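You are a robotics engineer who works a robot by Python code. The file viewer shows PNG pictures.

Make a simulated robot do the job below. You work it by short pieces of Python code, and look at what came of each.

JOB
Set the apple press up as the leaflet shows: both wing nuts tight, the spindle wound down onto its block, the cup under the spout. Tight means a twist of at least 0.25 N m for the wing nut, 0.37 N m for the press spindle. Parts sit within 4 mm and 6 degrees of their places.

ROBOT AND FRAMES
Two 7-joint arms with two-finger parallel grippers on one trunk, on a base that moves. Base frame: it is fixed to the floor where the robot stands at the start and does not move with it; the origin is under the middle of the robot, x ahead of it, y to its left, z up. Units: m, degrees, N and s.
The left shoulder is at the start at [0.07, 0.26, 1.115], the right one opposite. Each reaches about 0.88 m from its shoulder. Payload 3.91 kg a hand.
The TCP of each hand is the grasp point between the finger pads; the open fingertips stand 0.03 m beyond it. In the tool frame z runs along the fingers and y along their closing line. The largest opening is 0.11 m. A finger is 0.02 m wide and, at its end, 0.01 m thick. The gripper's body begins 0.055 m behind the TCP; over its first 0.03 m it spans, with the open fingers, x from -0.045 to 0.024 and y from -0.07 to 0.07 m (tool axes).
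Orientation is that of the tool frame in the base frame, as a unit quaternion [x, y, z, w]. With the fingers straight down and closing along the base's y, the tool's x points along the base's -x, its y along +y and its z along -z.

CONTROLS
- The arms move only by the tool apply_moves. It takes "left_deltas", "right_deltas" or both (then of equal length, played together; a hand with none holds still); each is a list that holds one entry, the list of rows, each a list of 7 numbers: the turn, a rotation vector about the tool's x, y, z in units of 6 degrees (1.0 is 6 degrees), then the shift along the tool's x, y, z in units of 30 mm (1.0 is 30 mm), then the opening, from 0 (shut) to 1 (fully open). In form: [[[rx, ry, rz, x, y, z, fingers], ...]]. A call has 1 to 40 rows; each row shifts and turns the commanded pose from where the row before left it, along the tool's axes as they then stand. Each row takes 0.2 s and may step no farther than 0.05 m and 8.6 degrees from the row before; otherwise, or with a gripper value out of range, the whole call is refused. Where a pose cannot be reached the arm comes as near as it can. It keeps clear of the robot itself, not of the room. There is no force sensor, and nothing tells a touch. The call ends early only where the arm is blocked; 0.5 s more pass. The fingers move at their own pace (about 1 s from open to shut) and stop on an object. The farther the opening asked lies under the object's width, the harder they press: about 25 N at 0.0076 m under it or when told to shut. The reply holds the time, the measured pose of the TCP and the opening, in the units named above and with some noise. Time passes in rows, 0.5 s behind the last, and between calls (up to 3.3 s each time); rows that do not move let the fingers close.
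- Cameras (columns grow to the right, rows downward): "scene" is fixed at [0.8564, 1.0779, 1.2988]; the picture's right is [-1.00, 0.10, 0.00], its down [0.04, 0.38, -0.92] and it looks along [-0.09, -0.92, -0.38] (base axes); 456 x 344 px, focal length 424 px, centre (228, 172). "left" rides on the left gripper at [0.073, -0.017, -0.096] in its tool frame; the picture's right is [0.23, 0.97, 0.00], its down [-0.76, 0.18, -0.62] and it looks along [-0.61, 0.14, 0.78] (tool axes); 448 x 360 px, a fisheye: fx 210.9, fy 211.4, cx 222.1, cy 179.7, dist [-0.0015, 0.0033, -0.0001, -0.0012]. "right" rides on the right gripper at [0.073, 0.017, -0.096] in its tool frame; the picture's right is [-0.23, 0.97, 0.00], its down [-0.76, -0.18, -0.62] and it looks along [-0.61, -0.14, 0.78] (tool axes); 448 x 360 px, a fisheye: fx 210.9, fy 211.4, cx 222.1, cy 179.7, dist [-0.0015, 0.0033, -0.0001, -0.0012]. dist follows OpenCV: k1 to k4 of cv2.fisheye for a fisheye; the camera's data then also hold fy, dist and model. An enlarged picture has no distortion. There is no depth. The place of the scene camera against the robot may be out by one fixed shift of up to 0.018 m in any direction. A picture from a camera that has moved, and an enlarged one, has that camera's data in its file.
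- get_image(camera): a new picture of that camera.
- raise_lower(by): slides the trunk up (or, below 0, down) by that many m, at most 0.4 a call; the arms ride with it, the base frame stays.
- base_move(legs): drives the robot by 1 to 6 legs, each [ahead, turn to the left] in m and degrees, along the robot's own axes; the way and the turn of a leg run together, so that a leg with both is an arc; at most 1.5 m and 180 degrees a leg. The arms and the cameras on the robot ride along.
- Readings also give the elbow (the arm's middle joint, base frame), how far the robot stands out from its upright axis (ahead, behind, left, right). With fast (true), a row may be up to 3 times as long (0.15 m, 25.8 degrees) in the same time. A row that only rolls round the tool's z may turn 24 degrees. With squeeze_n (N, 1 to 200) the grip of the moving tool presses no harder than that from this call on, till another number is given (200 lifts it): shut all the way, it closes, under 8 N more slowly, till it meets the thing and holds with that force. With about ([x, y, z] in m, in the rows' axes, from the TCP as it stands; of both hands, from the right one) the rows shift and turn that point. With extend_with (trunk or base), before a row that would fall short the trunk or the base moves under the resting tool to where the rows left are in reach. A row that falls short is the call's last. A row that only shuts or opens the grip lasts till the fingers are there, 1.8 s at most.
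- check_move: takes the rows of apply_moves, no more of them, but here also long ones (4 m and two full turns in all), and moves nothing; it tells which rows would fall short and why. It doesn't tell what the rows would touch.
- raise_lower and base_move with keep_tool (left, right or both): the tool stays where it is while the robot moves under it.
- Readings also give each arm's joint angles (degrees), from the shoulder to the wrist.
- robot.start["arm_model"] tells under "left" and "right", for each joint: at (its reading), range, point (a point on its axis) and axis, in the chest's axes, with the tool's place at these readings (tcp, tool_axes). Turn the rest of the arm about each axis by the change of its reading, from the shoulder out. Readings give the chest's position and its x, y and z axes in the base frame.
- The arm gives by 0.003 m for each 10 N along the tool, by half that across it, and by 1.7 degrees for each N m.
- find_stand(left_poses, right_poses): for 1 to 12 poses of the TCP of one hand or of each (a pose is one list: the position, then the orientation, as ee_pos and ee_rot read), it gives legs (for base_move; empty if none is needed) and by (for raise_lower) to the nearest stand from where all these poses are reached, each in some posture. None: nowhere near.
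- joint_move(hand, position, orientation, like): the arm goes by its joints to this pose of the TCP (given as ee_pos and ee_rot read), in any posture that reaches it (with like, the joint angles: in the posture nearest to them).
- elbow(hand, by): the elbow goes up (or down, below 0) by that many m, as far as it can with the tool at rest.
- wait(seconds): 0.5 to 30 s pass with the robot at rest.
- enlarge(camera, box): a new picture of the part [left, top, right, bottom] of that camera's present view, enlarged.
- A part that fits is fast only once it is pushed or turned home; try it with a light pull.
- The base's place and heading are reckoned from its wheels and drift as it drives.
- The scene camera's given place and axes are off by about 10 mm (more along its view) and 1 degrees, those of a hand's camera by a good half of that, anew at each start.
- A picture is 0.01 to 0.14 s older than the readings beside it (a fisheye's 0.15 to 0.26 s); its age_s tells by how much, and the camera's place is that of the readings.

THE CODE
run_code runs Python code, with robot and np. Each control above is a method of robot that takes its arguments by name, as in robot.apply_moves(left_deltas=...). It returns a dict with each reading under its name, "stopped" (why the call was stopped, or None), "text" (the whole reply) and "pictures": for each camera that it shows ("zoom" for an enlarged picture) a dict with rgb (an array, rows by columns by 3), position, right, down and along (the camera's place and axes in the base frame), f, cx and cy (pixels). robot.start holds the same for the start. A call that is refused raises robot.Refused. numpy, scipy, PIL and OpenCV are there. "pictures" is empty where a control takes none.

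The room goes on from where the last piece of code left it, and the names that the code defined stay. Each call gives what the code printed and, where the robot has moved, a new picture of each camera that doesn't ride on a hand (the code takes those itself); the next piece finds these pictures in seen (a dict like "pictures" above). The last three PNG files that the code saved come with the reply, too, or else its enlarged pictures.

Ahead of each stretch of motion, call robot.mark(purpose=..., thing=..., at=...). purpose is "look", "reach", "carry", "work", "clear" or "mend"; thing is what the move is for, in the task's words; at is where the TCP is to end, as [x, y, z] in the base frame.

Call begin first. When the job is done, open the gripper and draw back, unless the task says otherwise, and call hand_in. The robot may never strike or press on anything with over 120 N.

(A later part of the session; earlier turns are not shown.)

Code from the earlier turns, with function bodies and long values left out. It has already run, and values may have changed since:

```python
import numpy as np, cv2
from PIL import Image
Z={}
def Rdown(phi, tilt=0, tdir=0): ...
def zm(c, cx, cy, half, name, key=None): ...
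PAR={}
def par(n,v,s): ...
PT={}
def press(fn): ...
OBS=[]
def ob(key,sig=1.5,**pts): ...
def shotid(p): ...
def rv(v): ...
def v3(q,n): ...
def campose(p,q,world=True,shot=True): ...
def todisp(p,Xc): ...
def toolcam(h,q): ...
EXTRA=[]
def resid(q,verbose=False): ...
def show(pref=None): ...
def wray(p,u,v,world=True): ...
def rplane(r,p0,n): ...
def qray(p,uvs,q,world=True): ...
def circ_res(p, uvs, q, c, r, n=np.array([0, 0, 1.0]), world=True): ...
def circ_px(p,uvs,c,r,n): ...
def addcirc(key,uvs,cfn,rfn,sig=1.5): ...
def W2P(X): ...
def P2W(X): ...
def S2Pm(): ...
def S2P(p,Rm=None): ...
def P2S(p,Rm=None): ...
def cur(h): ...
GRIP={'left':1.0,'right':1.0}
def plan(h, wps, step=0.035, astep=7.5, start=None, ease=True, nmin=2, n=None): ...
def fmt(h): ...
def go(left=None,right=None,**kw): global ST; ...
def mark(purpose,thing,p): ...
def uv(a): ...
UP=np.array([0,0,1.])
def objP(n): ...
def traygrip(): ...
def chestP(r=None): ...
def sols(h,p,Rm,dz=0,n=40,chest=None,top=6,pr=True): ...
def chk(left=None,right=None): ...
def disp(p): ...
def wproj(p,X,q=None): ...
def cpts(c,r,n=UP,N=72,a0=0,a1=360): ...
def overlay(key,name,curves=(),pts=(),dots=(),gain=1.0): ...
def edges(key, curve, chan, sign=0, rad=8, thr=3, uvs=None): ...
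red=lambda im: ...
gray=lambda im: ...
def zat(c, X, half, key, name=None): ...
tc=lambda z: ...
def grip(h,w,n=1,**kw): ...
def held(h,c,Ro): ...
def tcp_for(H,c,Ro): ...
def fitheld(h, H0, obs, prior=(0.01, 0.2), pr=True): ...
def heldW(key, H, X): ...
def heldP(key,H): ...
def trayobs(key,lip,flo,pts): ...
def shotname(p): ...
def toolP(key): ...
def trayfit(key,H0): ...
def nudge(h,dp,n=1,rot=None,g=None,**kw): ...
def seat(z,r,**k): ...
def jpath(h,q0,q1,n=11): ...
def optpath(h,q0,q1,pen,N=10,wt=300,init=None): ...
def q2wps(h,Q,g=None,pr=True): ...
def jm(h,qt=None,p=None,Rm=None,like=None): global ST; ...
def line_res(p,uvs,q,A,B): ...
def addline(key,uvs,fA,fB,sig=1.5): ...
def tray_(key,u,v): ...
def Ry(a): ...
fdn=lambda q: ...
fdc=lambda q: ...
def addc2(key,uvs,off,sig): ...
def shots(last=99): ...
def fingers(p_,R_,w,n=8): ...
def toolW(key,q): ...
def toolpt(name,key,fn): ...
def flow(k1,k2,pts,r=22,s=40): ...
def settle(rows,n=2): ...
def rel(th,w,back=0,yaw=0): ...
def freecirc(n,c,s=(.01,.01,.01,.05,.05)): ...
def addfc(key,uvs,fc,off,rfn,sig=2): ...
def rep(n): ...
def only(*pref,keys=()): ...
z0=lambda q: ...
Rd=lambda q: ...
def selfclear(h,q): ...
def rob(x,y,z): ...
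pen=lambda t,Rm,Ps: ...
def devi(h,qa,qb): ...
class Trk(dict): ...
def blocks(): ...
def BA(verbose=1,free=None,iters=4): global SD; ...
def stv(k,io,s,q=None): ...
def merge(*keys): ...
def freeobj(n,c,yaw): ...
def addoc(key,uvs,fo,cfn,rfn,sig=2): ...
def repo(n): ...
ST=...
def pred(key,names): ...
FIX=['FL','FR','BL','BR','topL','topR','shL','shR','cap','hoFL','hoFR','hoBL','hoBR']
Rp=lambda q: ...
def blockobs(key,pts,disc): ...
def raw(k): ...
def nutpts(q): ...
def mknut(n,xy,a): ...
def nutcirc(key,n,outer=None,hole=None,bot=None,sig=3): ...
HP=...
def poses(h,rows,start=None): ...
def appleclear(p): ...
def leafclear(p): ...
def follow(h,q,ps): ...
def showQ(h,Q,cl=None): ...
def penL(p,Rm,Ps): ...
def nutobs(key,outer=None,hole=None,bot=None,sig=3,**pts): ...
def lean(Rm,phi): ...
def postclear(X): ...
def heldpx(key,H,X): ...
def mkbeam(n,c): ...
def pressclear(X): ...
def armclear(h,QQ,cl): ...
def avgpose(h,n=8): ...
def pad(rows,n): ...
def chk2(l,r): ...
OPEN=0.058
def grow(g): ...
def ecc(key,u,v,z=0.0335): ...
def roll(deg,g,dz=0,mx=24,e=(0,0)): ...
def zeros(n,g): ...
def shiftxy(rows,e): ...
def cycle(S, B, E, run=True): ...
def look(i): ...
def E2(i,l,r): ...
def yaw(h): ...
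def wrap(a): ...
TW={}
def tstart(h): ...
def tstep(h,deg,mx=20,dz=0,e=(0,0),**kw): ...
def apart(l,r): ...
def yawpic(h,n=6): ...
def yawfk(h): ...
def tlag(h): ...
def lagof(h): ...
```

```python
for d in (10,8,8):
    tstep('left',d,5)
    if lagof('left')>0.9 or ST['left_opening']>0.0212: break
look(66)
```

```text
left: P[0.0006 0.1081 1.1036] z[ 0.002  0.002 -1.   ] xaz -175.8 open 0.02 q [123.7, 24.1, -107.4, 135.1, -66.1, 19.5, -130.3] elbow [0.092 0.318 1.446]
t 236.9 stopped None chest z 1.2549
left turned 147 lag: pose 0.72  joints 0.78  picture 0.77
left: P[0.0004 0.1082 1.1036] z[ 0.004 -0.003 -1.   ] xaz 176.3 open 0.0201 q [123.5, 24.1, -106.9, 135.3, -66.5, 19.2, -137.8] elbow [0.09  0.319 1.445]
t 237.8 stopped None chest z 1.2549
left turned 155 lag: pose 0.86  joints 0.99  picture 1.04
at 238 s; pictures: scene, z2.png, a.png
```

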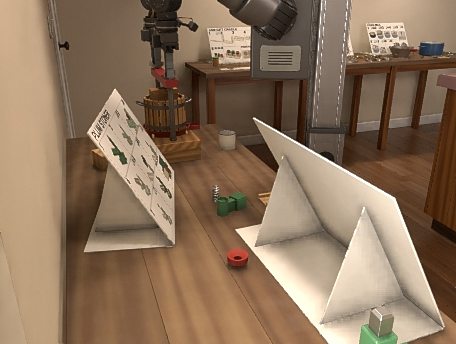

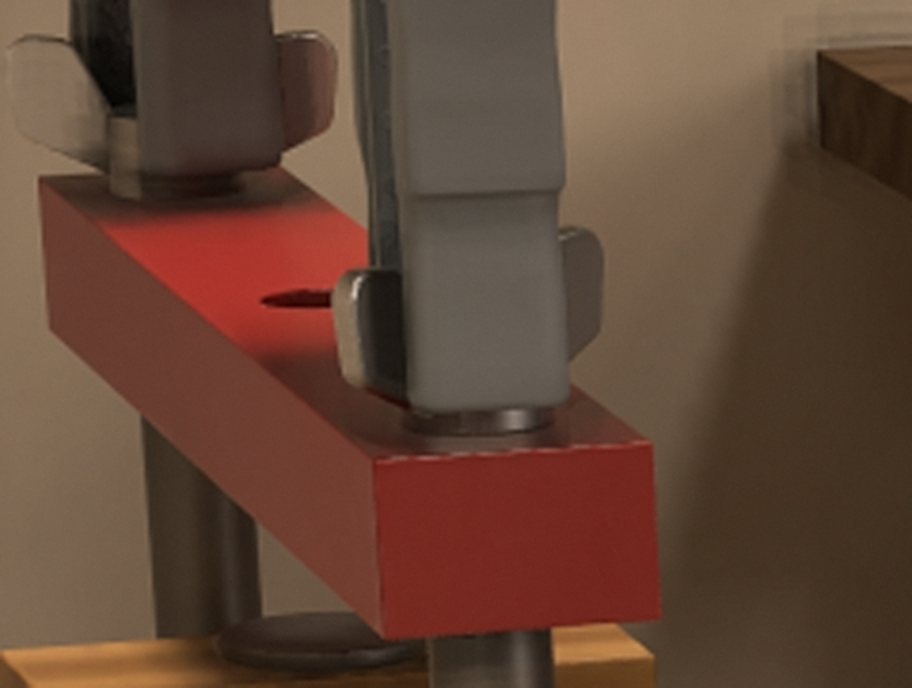

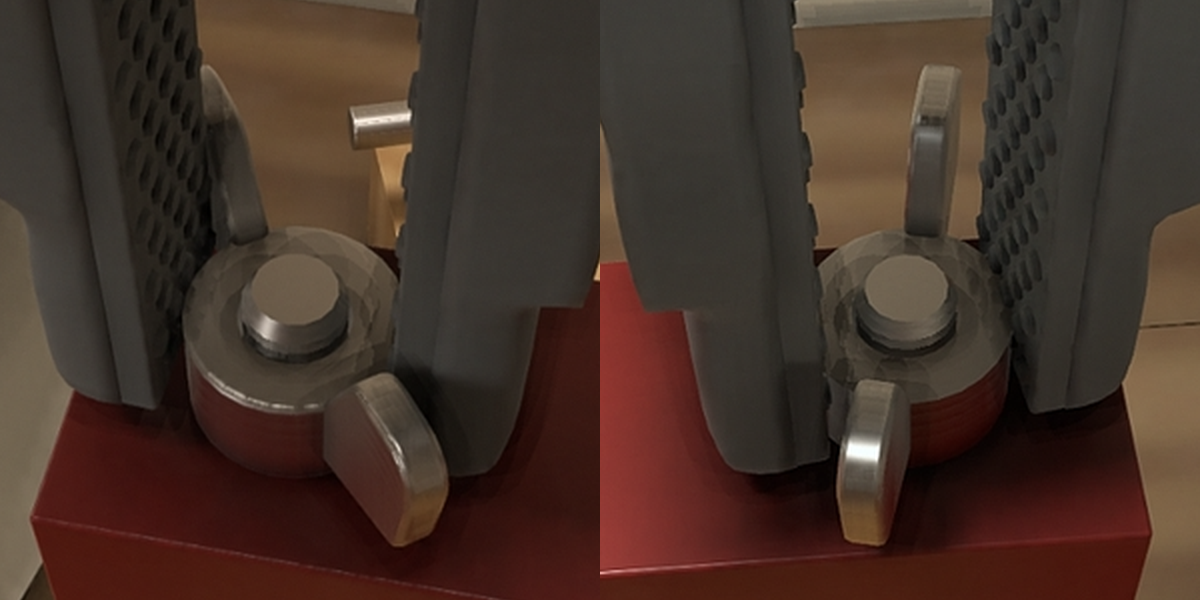

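```python
zat('right',PT['cap'](PAR),35,'R66s','a.png');raw('L1spin').save('z1.png')
pred('R66s',FIX);pred('L1spin',FIX)
im=raw('R45').crop((560,50,820,310)).resize((780,780),Image.LANCZOS);im.save('z2.png')
print([(k,n) for k,n,_,_ in OBS if n=='cap'],{k:round(float(v),4) for k,v in PAR.items() if k.startswith('ho') or k.startswith('cap')})
```

```text
R66s cap=(499,467), hoFL=(437,861), hoFR=(829,729), hoBL=(401,587), hoBR=(757,480)
L1spin BL=(158,771), topL=(155,196), shL=(175,411), cap=(468,242), hoFL=(345,598), hoFR=(683,530), hoBL=(262,367), hoBR=(582,307)
[('L1base', 'cap'), ('R1base', 'cap'), ('L4', 'cap'), ('L5', 'cap'), ('L6', 'cap'), ('L8', 'cap'), ('L15', 'cap'), ('L16', 'cap'), ('L18', 'cap'), ('L20', 'cap'), ('R21', 'cap'), ('R43', 'cap')] {'hox': 1.1249, 'hoy': -0.2253, 'hoa': 0.5944, 'hol': 0.0397, 'hoh': 0.0484, 'hohc': 0.1088}
at 238 s; pictures: a.png, z1.png, z2.png
```

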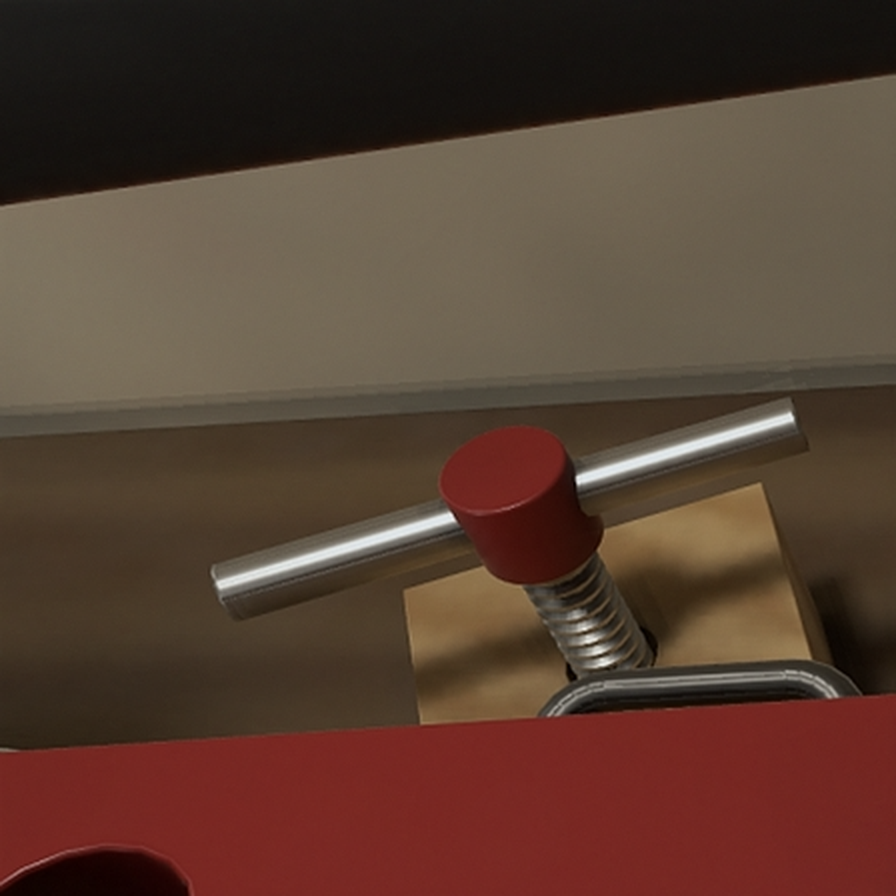

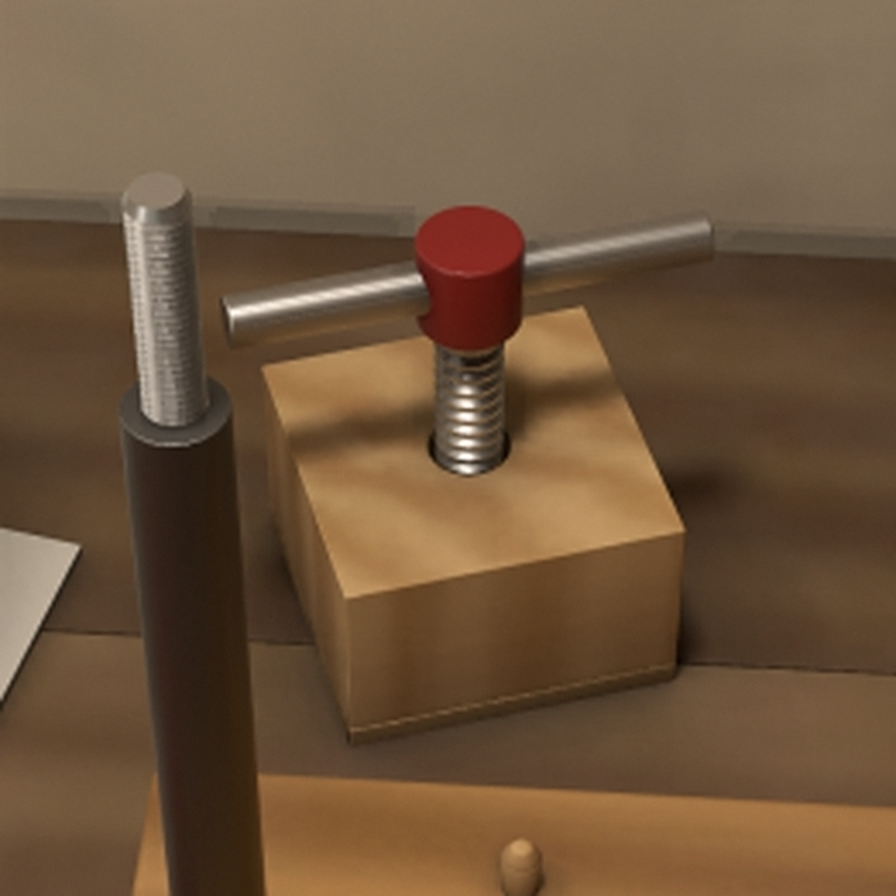

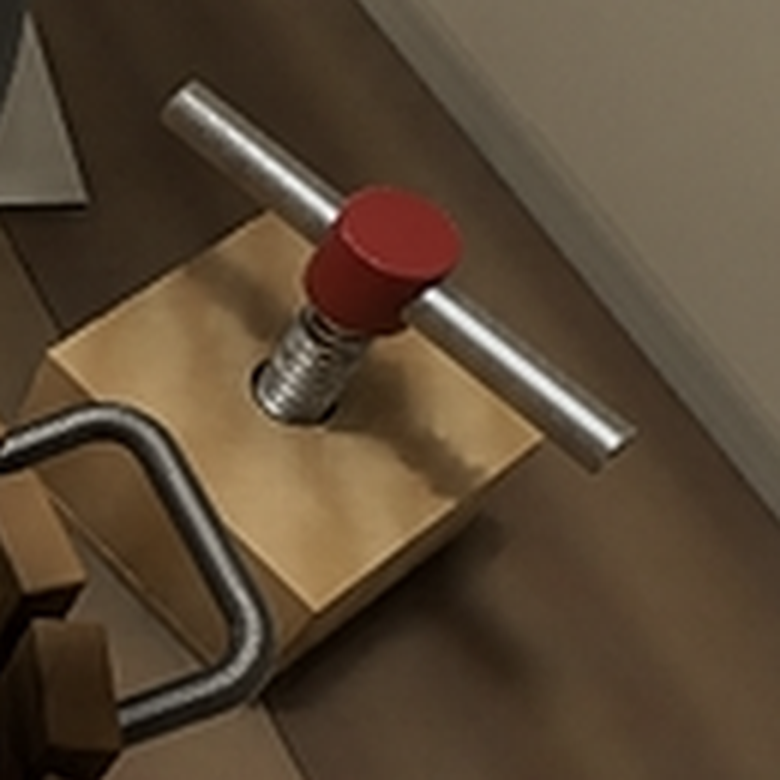

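```python
for k,v in dict(spr=0.012,sph=0.022,spl=0.055,spb=0.005,spz=0.011,sps=0.008).items(): par('d'+k,v,0.005)
def mkspin(n,c,yaw):
    fo=freeobj(n,c,yaw);F=fo[0]
    PT[n+'t']=F(lambda q:(0,0,0));PT[n+'u']=F(lambda q:(0,0,-q['dsph']));PT[n+'p']=F(lambda q:(q['dspl'],0,-q['dspz']));PT[n+'m']=F(lambda q:(-q['dspl'],0,-q['dspz']))
    PT[n+'h']=F(lambda q:(0,0,-0.0604));PT[n+'e']=F(lambda q:(0,0,-0.105))
    return fo
def cyl(key,uvs,fA,fB,fr,sig=2):
    shotname(Z[key])
    def f(q):
        p=Z[key];t,Rc=campose(p,q);A=fA(q);d=fB(q)-A;d/=np.linalg.norm(d);H,W=p['rgb'].shape[:2];o=[]
        for u,v in uvs:
            u=u/2;v=v/2
            if p['cam']!='scene':u=W-u;v=H-v
            r=Rc@np.array([(u-p['cx'])/p['f'],(v-p['cy'])/p['f'],1]);n=np.cross(r,d);n/=np.linalg.norm(n);dep=((A+fB(q))/2-t)@Rc[:,2]
            o.append((abs((A-t)@n)-fr(q))*2*p['f']/dep/sig)
        return np.array(o)
    EXTRA.append(f)
SPo=mkspin('sq',[0.2062,0.0781,0.9094],110)
addcirc('R66s',[(440,483),(460,450),(515,426),(555,434),(568,455),(550,490),(495,514),(455,507)],PT['sqt'],lambda q:q['dspr'],2)
addcirc('R66s',[(490,570),(530,586),(575,574),(602,545)],PT['squ'],lambda q:q['dspr'],3)
ob('R66s',3,sqp=(224,592),sqm=(799,424),hoBL=(404,592),hoBR=(762,483))
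cyl('R66s',[(215,564),(440,501),(240,619),(470,553),(580,460),(790,398),(605,510),(808,450)],PT['sqp'],PT['sqm'],lambda q:q['dspb'])
cyl('R66s',[(525,588),(570,662),(600,555),(650,645)],PT['squ'],PT['sqh'],lambda q:q['dsps'],3)
addcirc('L1spin',[(415,243),(435,215),(470,206),(508,217),(524,243),(505,267),(468,276),(430,266)],PT['sqt'],lambda q:q['dspr'],2)
addcirc('L1spin',[(428,333),(465,351),(505,340),(521,320)],PT['squ'],lambda q:q['dspr'],3)
ob('L1spin',3,sqp=(227,322),sqm=(712,237),hoFL=(346,598),hoFR=(685,530),hoBL=(263,368),hoBR=(584,307))
cyl('L1spin',[(228,296),(412,261),(235,347),(415,313),(528,243),(707,214),(525,292),(712,259)],PT['sqp'],PT['sqm'],lambda q:q['dspb'])
cyl('L1spin',[(435,360),(435,440),(505,360),(504,440)],PT['squ'],PT['sqh'],lambda q:q['dsps'],3)
ob('R45',1.5,sqp=(560+178/3,50+103/3),sqm=(560+617/3,50+451/3),sqt=(560+400/3,50+232/3),hoFL=(560+48/3,50+353/3),hoFR=(560+316/3,50+612/3),hoBR=(560+543/3,50+437/3),FR=(265,797))
BA();repo('sq');print({k:(round(PAR[k]*1000,1),round(SD[k]*1000,1)) for k in PAR if k.startswith('dsp')});print(W2P(PT['sqt'](PAR)),W2P(PT['sqp'](PAR)),W2P(PT['sqm'](PAR)))
```

```text
L1base fiR [-3.8 -0.1]
R1base fiR [3.8 0.1]
R1base hobFR [0.1 4.6]
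R21c bkBR [-4.8 -6. ]
L28n n1Eml [13.9 21. ]
rms 0.71
sq P [205.9  77.7  41. ] rot [ -0.    0.2 109.3] sd [1.1 1.2 0.9] [0.5 1.2 0.4]
{'dspr': (np.float64(11.8), np.float64(0.1)), 'dsph': (np.float64(21.1), np.float64(0.6)), 'dspl': (np.float64(55.3), np.float64(0.3)), 'dspb': (np.float64(5.5), np.float64(0.1)), 'dspz': (np.float64(10.3), np.float64(0.3)), 'dsps': (np.float64(7.9), np.float64(0.2))}
[0.2059 0.0777 0.9098] [0.1876 0.1299 0.8996] [0.2241 0.0256 0.8995]
at 238 s; pictures: none, as the robot has not moved
```

```python
cs=W2P(PT['sqt'](PAR));as_=np.degrees(PAR['sqc']);Rs_=Rdown(as_-180)
pL,RL=cur('left');G0=GRIP['left'];GRIP['left']=0.036/0.11
wL=[(pL+[0,0,0.03],Rdown(180),None),([0.09,0.085,1.14],Rdown(235),0.044),([0.185,0.07,1.09],Rdown(280),0.044),([cs[0],cs[1],1.02],Rs_,None),([cs[0],cs[1],0.972],Rs_,None)]
rowsL=grow(0.036)+plan('left',wL,astep=12);GRIP['left']=G0
E=E2(66,(296,311),(908,314))
rowsR=grow(OPEN)+shiftxy(roll(-128,OPEN,mx=19),E['right']);rowsR+=zeros(1,OPEN)+grow(0)
print(len(rowsL),apart(rowsL,rowsR));chk2(rowsL,rowsR)
ps=poses('left',rowsL)+[(np.array([cs[0],cs[1],0.921]),Rs_)]
print(np.round([min(leafclear(p+Rm@x) for x in HP) for p,Rm in ps],3));print(np.round([min(pressclear(p+Rm@x) for x in HP) for p,Rm in ps],3))
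QQ=follow('left',np.array(ST['left_joint angles']),ps);print(armclear('left',QQ,leafclear));print(np.round(QQ[-1]))
```

```text
ecc [ 1.2 -0.2] [ 0.2 -0.1]
16 0.097
CHK every row is in reach
[0.145 0.154 0.165 0.165 0.157 0.141 0.125 0.11  0.095 0.083 0.073 0.066
 0.035 0.014 0.014 0.014 0.014]
[0.005 0.02  0.029 0.027 0.024 0.03  0.046 0.064 0.083 0.106 0.124 0.127
 0.127 0.125 0.125 0.126 0.135]
[0.292 0.306 0.321 0.318 0.308 0.295 0.282 0.27  0.249 0.224 0.198 0.172
 0.137 0.109 0.093 0.087 0.078]
[  98.   21. -121.   84.  -63.   10.  -72.]
at 238 s; pictures: scene
```

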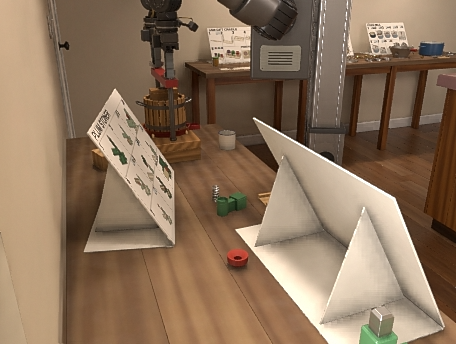

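```python
Xc=P2W([0.168,0.165,1.066])
zat('scene',Xc,40,'Slc','a.png');zat('right',Xc,70,'Rlc','z1.png');zat('left',Xc,70,'Llc','z2.png')
for k in('Slc','Rlc','Llc'): print(k,np.round(wproj(Z[k],Xc)))
```

```text
Slc [[458. 345.]]
Rlc [[396. 706.]]
Llc [[484. 550.]]
at 238 s; pictures: a.png, z1.png, z2.png
```

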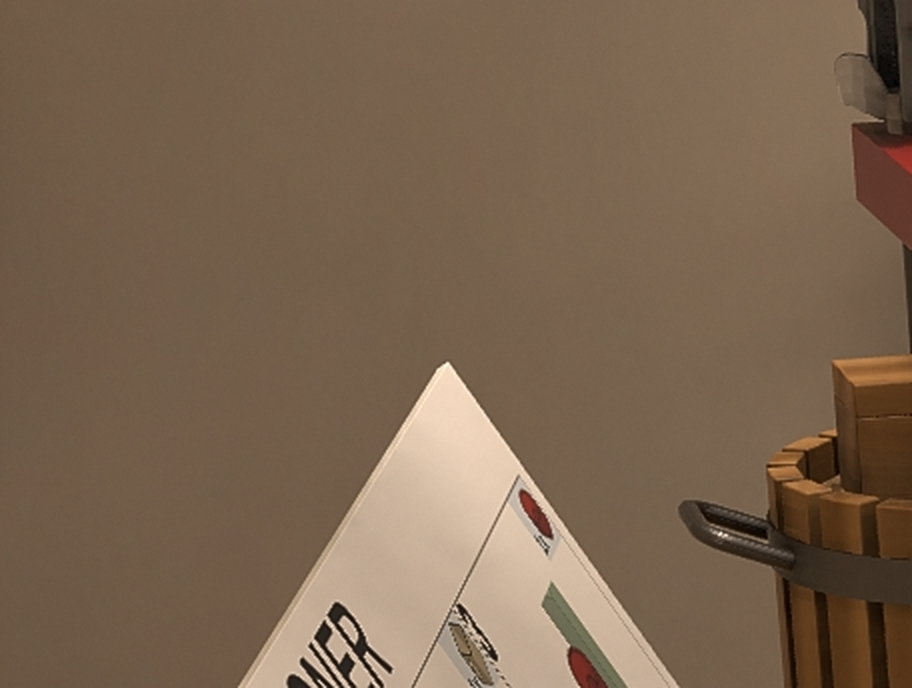

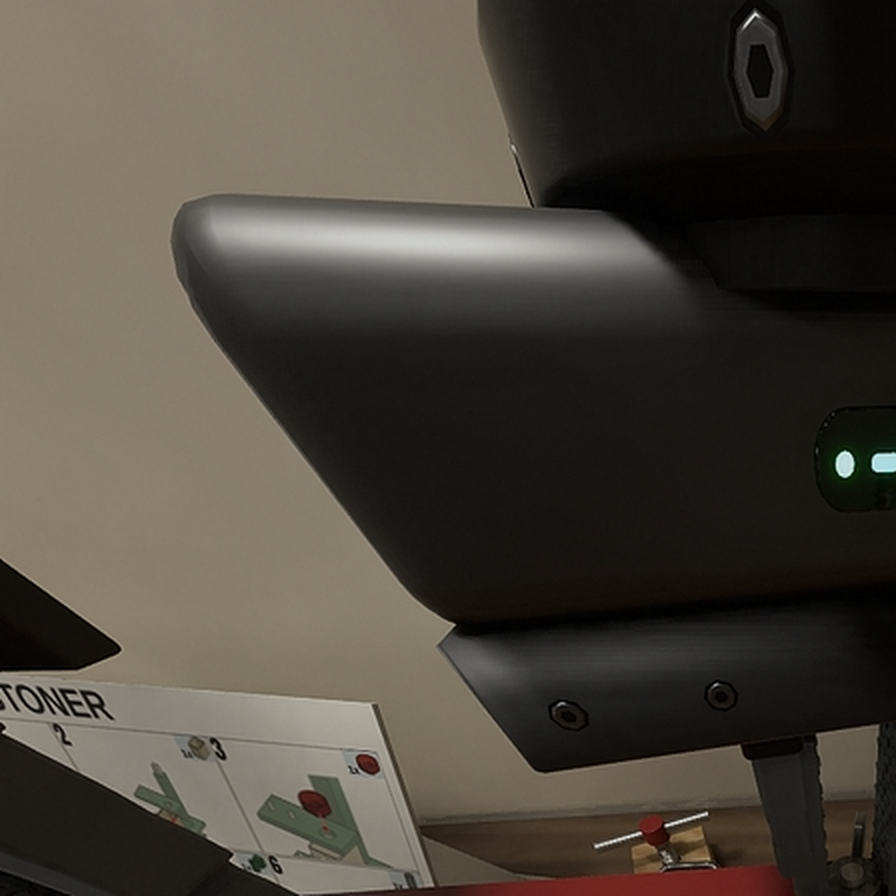

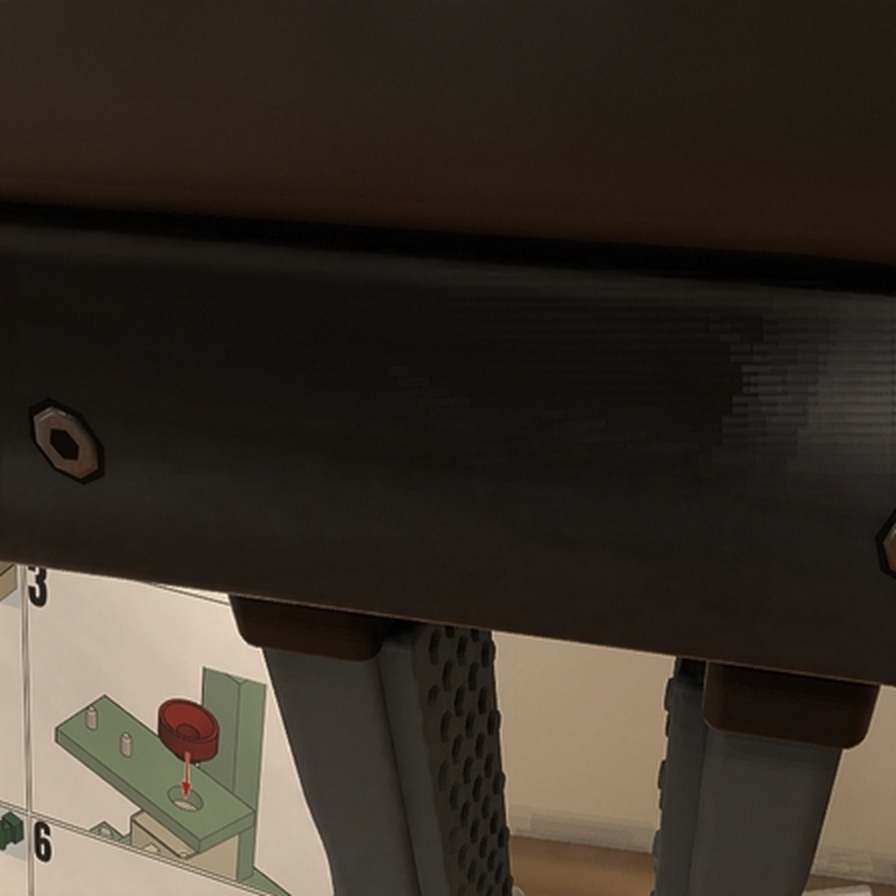

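```python
def tri(rays):
    A=sum(np.eye(3)-np.outer(d,d) for o,d in rays);b=sum((np.eye(3)-np.outer(d,d))@o for o,d in rays);return np.linalg.solve(A,b)
Xl=W2P(tri([wray('Slc',447,363),wray('Rlc',373,703)]));print(Xl,np.linalg.norm(Xl[:2]-cs[:2]))
print(Rs_.T@(Xl-np.array([cs[0],cs[1],0.921])))
```

```text
[0.1728 0.1823 1.0656] 0.10970501821740264
[-0.1097 -0.0034 -0.1446]
at 238 s; pictures: none, as the robot has not moved
```

```python
mark('clear','first wing nut',pL+[0,0,0.03])
go(left=rowsL[:1],right=rowsR[:1]);tlag('left')
mark('reach','press spindle (left hand); second wing nut (right hand)',[cs[0],cs[1],0.921])
go(left=settle(rowsL[1:]),right=rowsR[1:],fast=True)
zat('left',PT['sqt'](PAR),80,'L67','z1.png');zat('right',PT['topR'](PAR),60,'R67','a.png');zm('scene',338,150,40,'z2.png','S67')
pred('L67',['sqt','squ','sqp','sqm']+FIX)
print(yaw('right'),yawfk('right'),yawpic('right',1))
```

```text
left: P[0.0004 0.1087 1.1042] z[ 0.007  0.007 -1.   ] xaz 175.3 open 0.0363 q [123.6, 23.6, -107.0, 135.3, -66.7, 19.4, -138.6] elbow [0.09  0.315 1.445]
right: P[-0.0004 -0.1072  1.1065] z[ 0.004 -0.002 -1.   ] xaz -170.9 open 0.0577 q [117.4, 5.6, -105.6, 103.2, -71.3, 23.5, 153.6] elbow [-0.153 -0.288  1.422]
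t 238.6 stopped None chest z 1.2551
left turned 155 lag: pose -0.18  joints -0.11  picture -0.12
left: P[0.2057 0.0752 0.9727] z[-0.     0.008 -1.   ] xaz -71.6 open 0.0444 q [105.0, 20.9, -122.9, 87.3, -63.6, 15.3, -70.8] elbow [0.131 0.284 1.331]
right: P[ 0.0005 -0.1079  1.1044] z[-0.004 -0.003 -1.   ] xaz -42.8 open 0.0191 q [126.3, 2.4, -119.2, 104.7, -54.8, 28.7, 29.5] elbow [-0.169 -0.263  1.466]
t 242.1 stopped None chest z 1.2531
L67 sqt=(445,400), squ=(444,453), sqp=(502,195), sqm=(359,768), BL=(177,101), cap=(447,401), hoFL=(325,343), hoFR=(208,678), hoBL=(644,407), hoBR=(604,778)
-42.786376255621676 -42.79515532690349 [-42.8263]
at 242 s; pictures: scene, z1.png, a.png, z2.png
```

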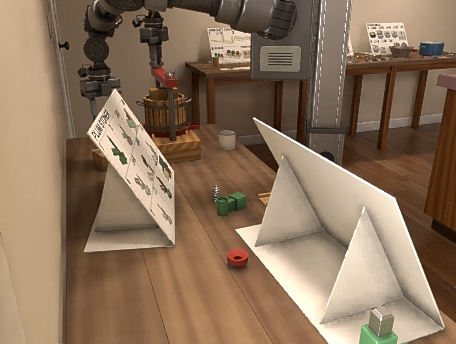

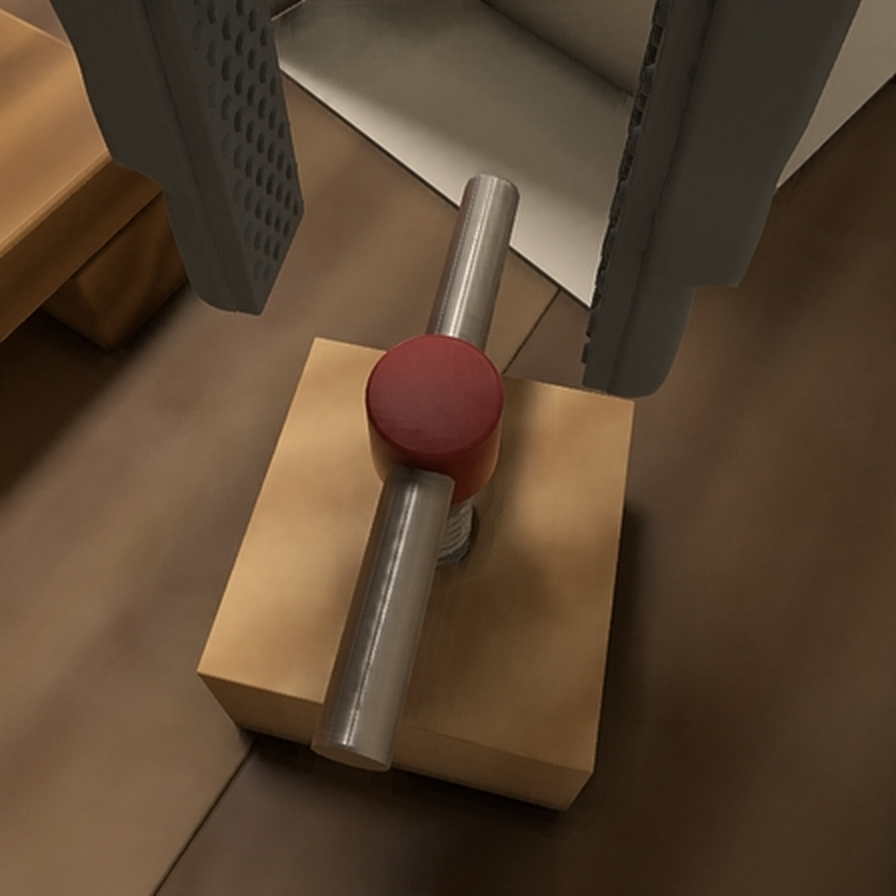

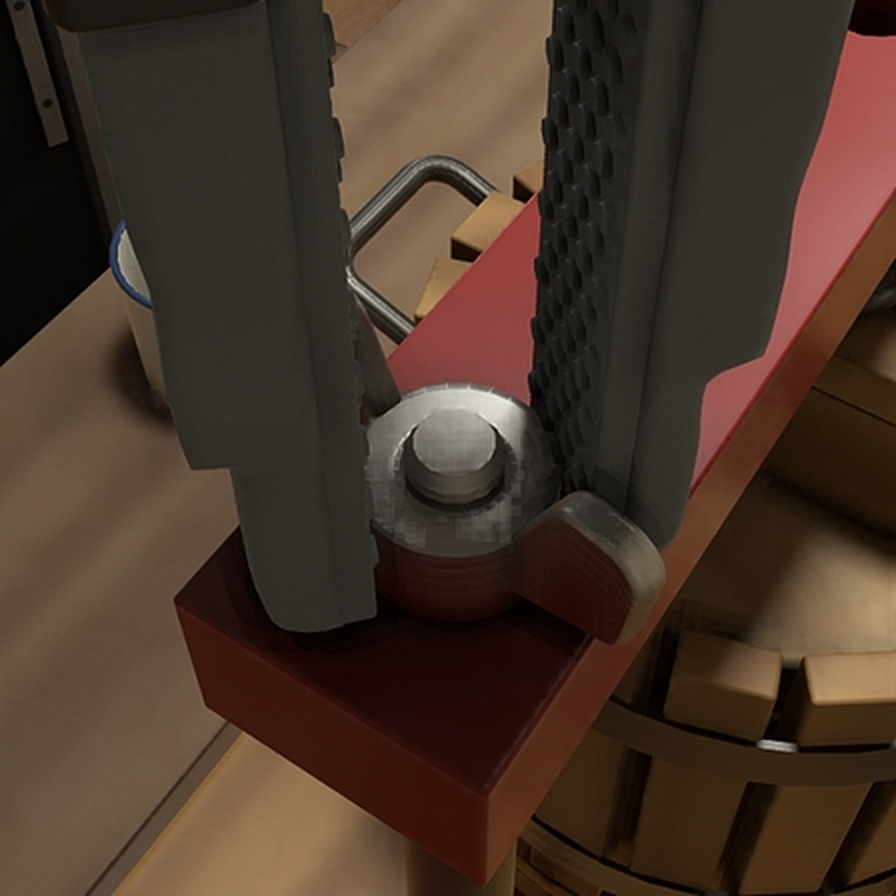

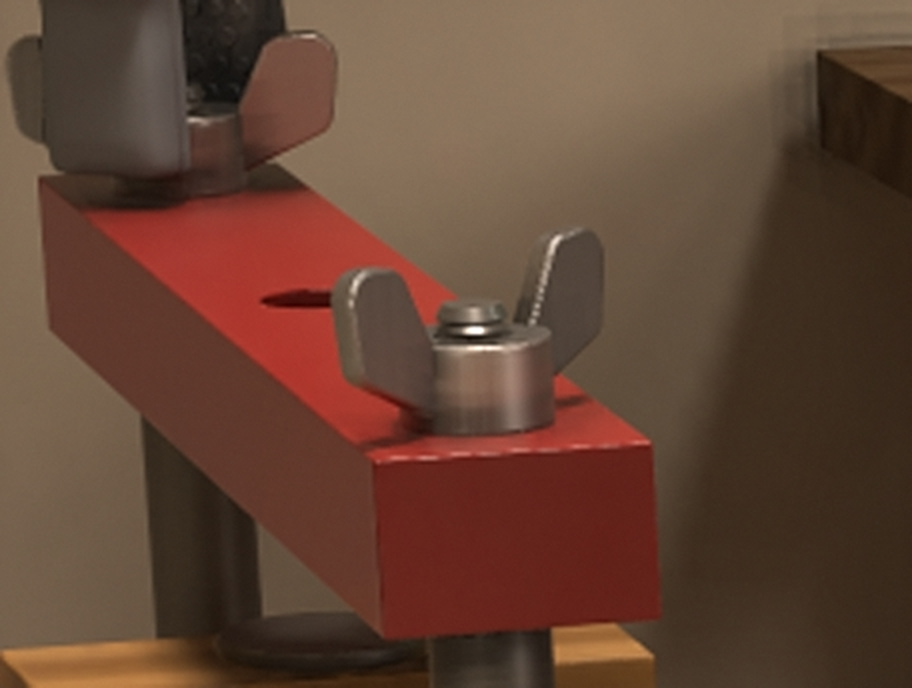

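```python
addcirc('L67',[(365,397),(380,356),(435,335),(485,353),(504,395),(485,437),(435,457),(383,438)],PT['sqt'],lambda q:q['dspr'],2)
addcirc('L67',[(374,468),(460,503),(485,486),(497,455)],PT['squ'],lambda q:q['dspr'],3)
cyl('L67',[(466,186),(428,332),(519,195),(484,350),(385,480),(312,746),(454,490),(390,766)],PT['sqp'],PT['sqm'],lambda q:q['dspb'])
ob('L67',2,hoFL=(314,338),hoFR=(197,670),hoBL=(634,402),hoBR=(593,770));ob('L67',4,sqm=(352,757))
BA();repo('sq');cs=W2P(PT['sqt'](PAR));as_=np.degrees(PAR['sqc']);Rs_=Rdown(as_-180);print(cs)
p,Rm=toolP('L67');print(np.round(p,4),np.round(Rm[:,2],4),np.degrees(np.arctan2(Rm[1,0],Rm[0,0])))
rl=plan('left',[([cs[0],cs[1],cs[2]+0.0115],Rs_,None)],step=0.02,start=toolP('L67'))
TW['right']=dict(y=-42.85,s=0);eR=(ecc('R67',459,465,0.0338)+[0.0003,-0.0002])*0.8;print(eR)
mark('work','second wing nut (right hand); press spindle reached by the left',[0,-0.1079,1.104])
go(left=settle(rl),right=settle(roll(50,0,0.0002,10,eR)),fast=True);TW['right']['s']+=50;tlag('right')
zat('left',PT['sqt'](PAR),80,'L68','z1.png');zat('right',PT['topR'](PAR),60,'R68','a.png')
```

```text
L1base fiR [-3.8 -0.1]
R1base fiR [3.8 0.1]
R1base hobFR [0.3 4.8]
R21c bkBR [-4.8 -6. ]
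L28n n1Eml [13.9 21. ]
rms 0.70
sq P [205.8  77.7  41. ] rot [  0.2  -0.3 109.5] sd [0.8 1.1 0.5] [0.3 0.6 0.2]
[0.2058 0.0777 0.91  ]
[0.2066 0.076  0.9731] [ 0.001   0.0076 -1.    ] -71.62377051197475
[-0.0005 -0.0003]
left: P[0.2048 0.0764 0.9228] z[-0.006 -0.    -1.   ] xaz -70.6 open 0.0444 q [99.0, 20.6, -123.8, 84.9, -60.2, 11.3, -70.9] elbow [0.135 0.277 1.299]
right: P[ 0.0001 -0.1072  1.1044] z[ 0.003  0.002 -1.   ] xaz -92.5 open 0.0195 q [122.4, 4.2, -113.3, 104.8, -61.8, 25.8, 77.9] elbow [-0.162 -0.276  1.45 ]
t 244.4 stopped None chest z 1.2562
right turned 50 lag: pose 0.38  joints 0.35  picture 0.26
at 244 s; pictures: scene, z1.png, a.png
```

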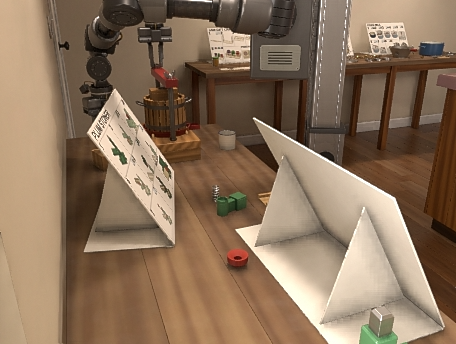

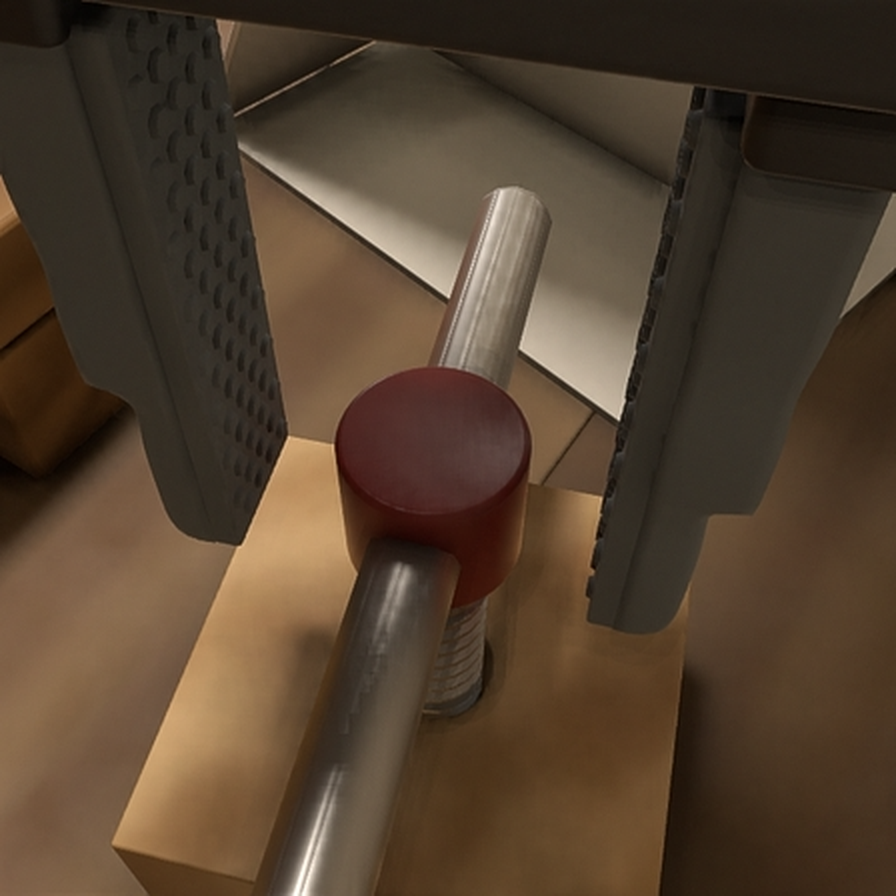

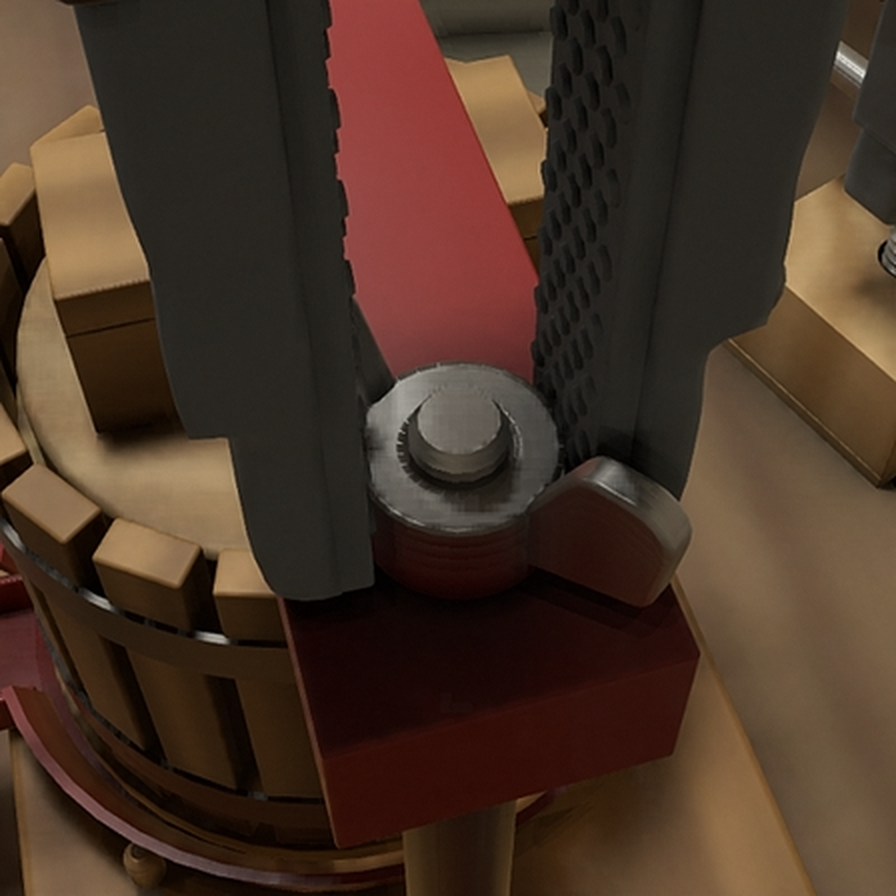

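```python
o68=[(334,447),(350,402),(392,373),(440,367),(495,383),(525,415),(531,448),(515,487),(475,510),(425,515),(370,500),(345,476)]
HS0=(np.array([0,0,0.0125]),np.diag([1.,-1,-1]))
HS=fitheld('left',HS0,[('c','L68',(0,0,0),PAR['dspr'],UP,o68,2),('c','L68',(0,0,-PAR['dsph']),PAR['dspr'],UP,[(460,607),(495,590),(518,555),(352,560)],4),('p','L68',(0.0397,0.0397,-0.0606),(0,0),1e4)],prior=(0.002,0.01));print(np.round(HS[0]*1000,1))
ob('L68',2,hoFR=(112,846),hoFL=(288,436));addcirc('L68',o68,PT['sqt'],lambda q:q['dspr'],2);BA(0)
p,Rm=toolP('L68');d=Rm.T@(W2P(PT['sqt'](PAR))-p);print(np.round(d*1000,1))
dd=(d+HS[0])/2
rl=[[0,0,0,dd[0]/0.03,dd[1]/0.03,(dd[2]-0.0115)/0.03,0.036/0.11]]+zeros(1,0.03)+zeros(1,0.028)+zeros(2,0)
go(left=rl,right=settle(roll(25,0,0,9)),fast=True);TW['right']['s']+=25;tlag('right')
for d in (14,10,8,8):
    if lagof('right')>0.9 or ST['right_opening']>0.0212: break
    tstep('right',d,5)
zat('left',PT['sqt'](PAR),80,'L69','z1.png');zat('right',PT['topR'](PAR),60,'R69','a.png');zm('scene',338,150,40,'z2.png','S69')
```

```text
fit rms 0.59 dt mm [-0.7 -0.6 -0.7] dr deg [ 0.1  0.4 -0. ] sd [0.5 0.2 0.7] [0.5 0.6 0.6]
[-0.7 -0.6 11.8]
rms 0.71
[-0.2 -0.8 11.2]
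left: P[0.2057 0.0791 0.9201] z[ 0.003 -0.003 -1.   ] xaz -70.8 open 0.0232 q [99.1, 20.9, -123.8, 85.4, -59.9, 10.6, -70.8] elbow [0.136 0.279 1.298]
right: P[ 0.0003 -0.1072  1.1044] z[ 0.005 -0.002 -1.   ] xaz -117.1 open 0.0198 q [121.0, 4.7, -111.1, 104.4, -64.6, 25.2, 101.8] elbow [-0.161 -0.283  1.442]
t 245.6 stopped None chest z 1.2548
right turned 75 lag: pose 0.70  joints 0.65  picture 0.63
right: P[ 0.0004 -0.1073  1.1043] z[ 0.001 -0.004 -1.   ] xaz -131.2 open 0.0203 q [119.8, 5.0, -109.4, 104.0, -66.9, 24.7, 115.2] elbow [-0.154 -0.282  1.435]
t 246.7 stopped None chest z 1.2548
right turned 89 lag: pose 0.64  joints 0.54  picture 0.45
right: P[ 0.0004 -0.1073  1.1043] z[ 0.003 -0.004 -1.   ] xaz -140.9 open 0.0203 q [119.5, 5.0, -108.9, 103.9, -67.4, 24.5, 124.7] elbow [-0.156 -0.284  1.435]
t 247.6 stopped None chest z 1.2548
right turned 99 lag: pose 0.98  joints 0.99  picture 0.77
at 248 s; pictures: scene, z1.png, a.png, z2.png
```

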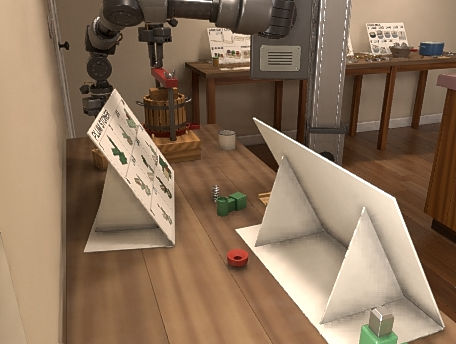

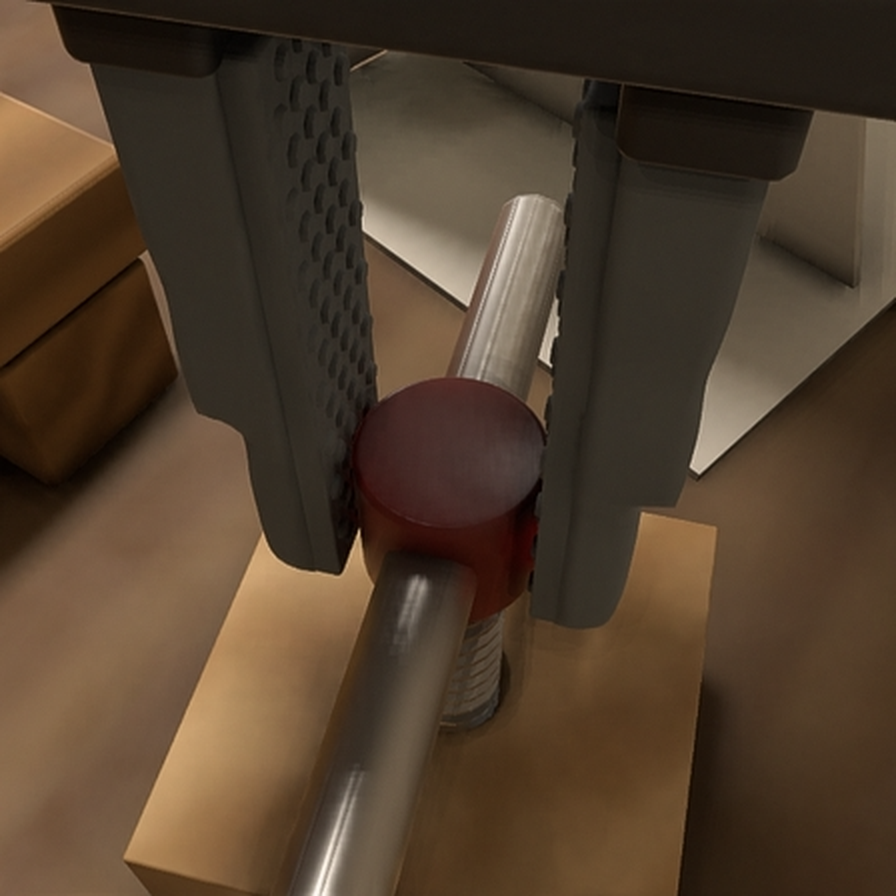

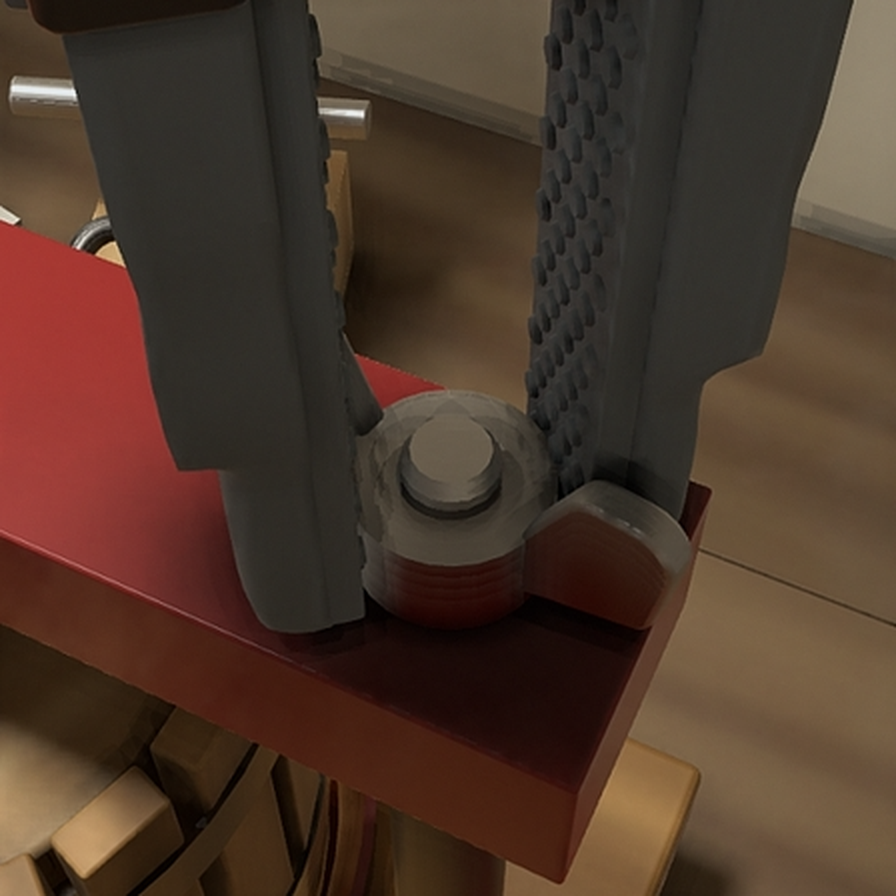

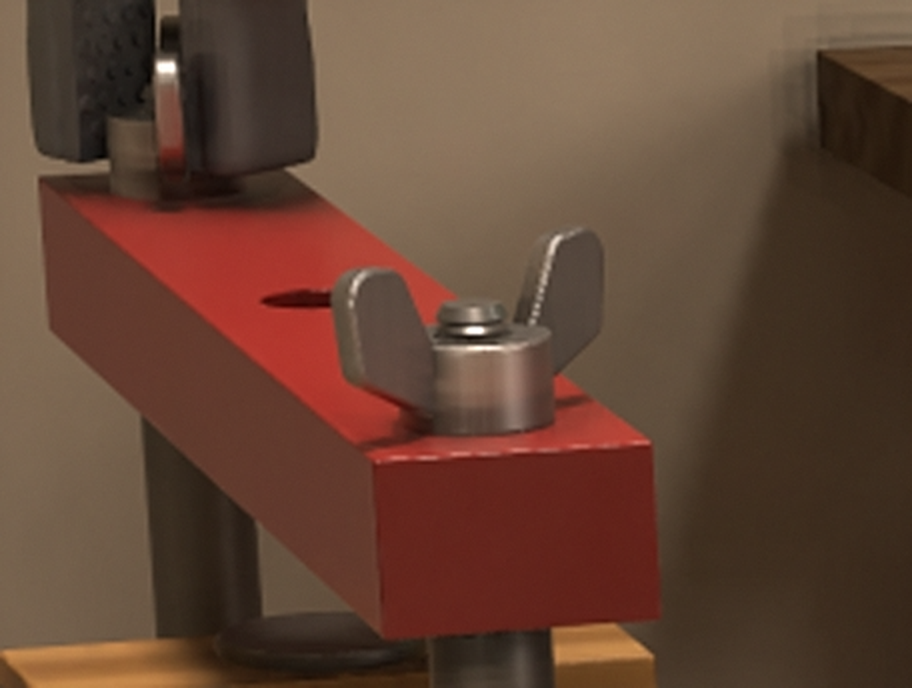

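```python
im=Image.fromarray(Z['top']['rgb']).rotate(180);print(im.size,{k:v for k,v in Z['top'].items() if k!='rgb'})
im2=im.resize((896,896),Image.LANCZOS)
im2.crop((250,270,710,650)).resize((1380,1140),Image.LANCZOS).save('a.png')
print([k for k in PAR if k.startswith('cu')],[(k,n) for k,n,_,_ in OBS if n.startswith('cu')])
```

```text
(448, 448) {'position': array([0.3026, 0.0809, 1.3897]), 'right': array([-0.2271,  0.9739, -0.0009]), 'down': array([0.7621, 0.1783, 0.6224]), 'along': array([ 0.6063,  0.1407, -0.7827]), 'f': 1671.2, 'cx': -20.3, 'cy': 457.1, 'age_s': 0.184}
['cux', 'cuy', 'cua', 'cuR', 'cuh'] []
at 248 s; pictures: a.png
```

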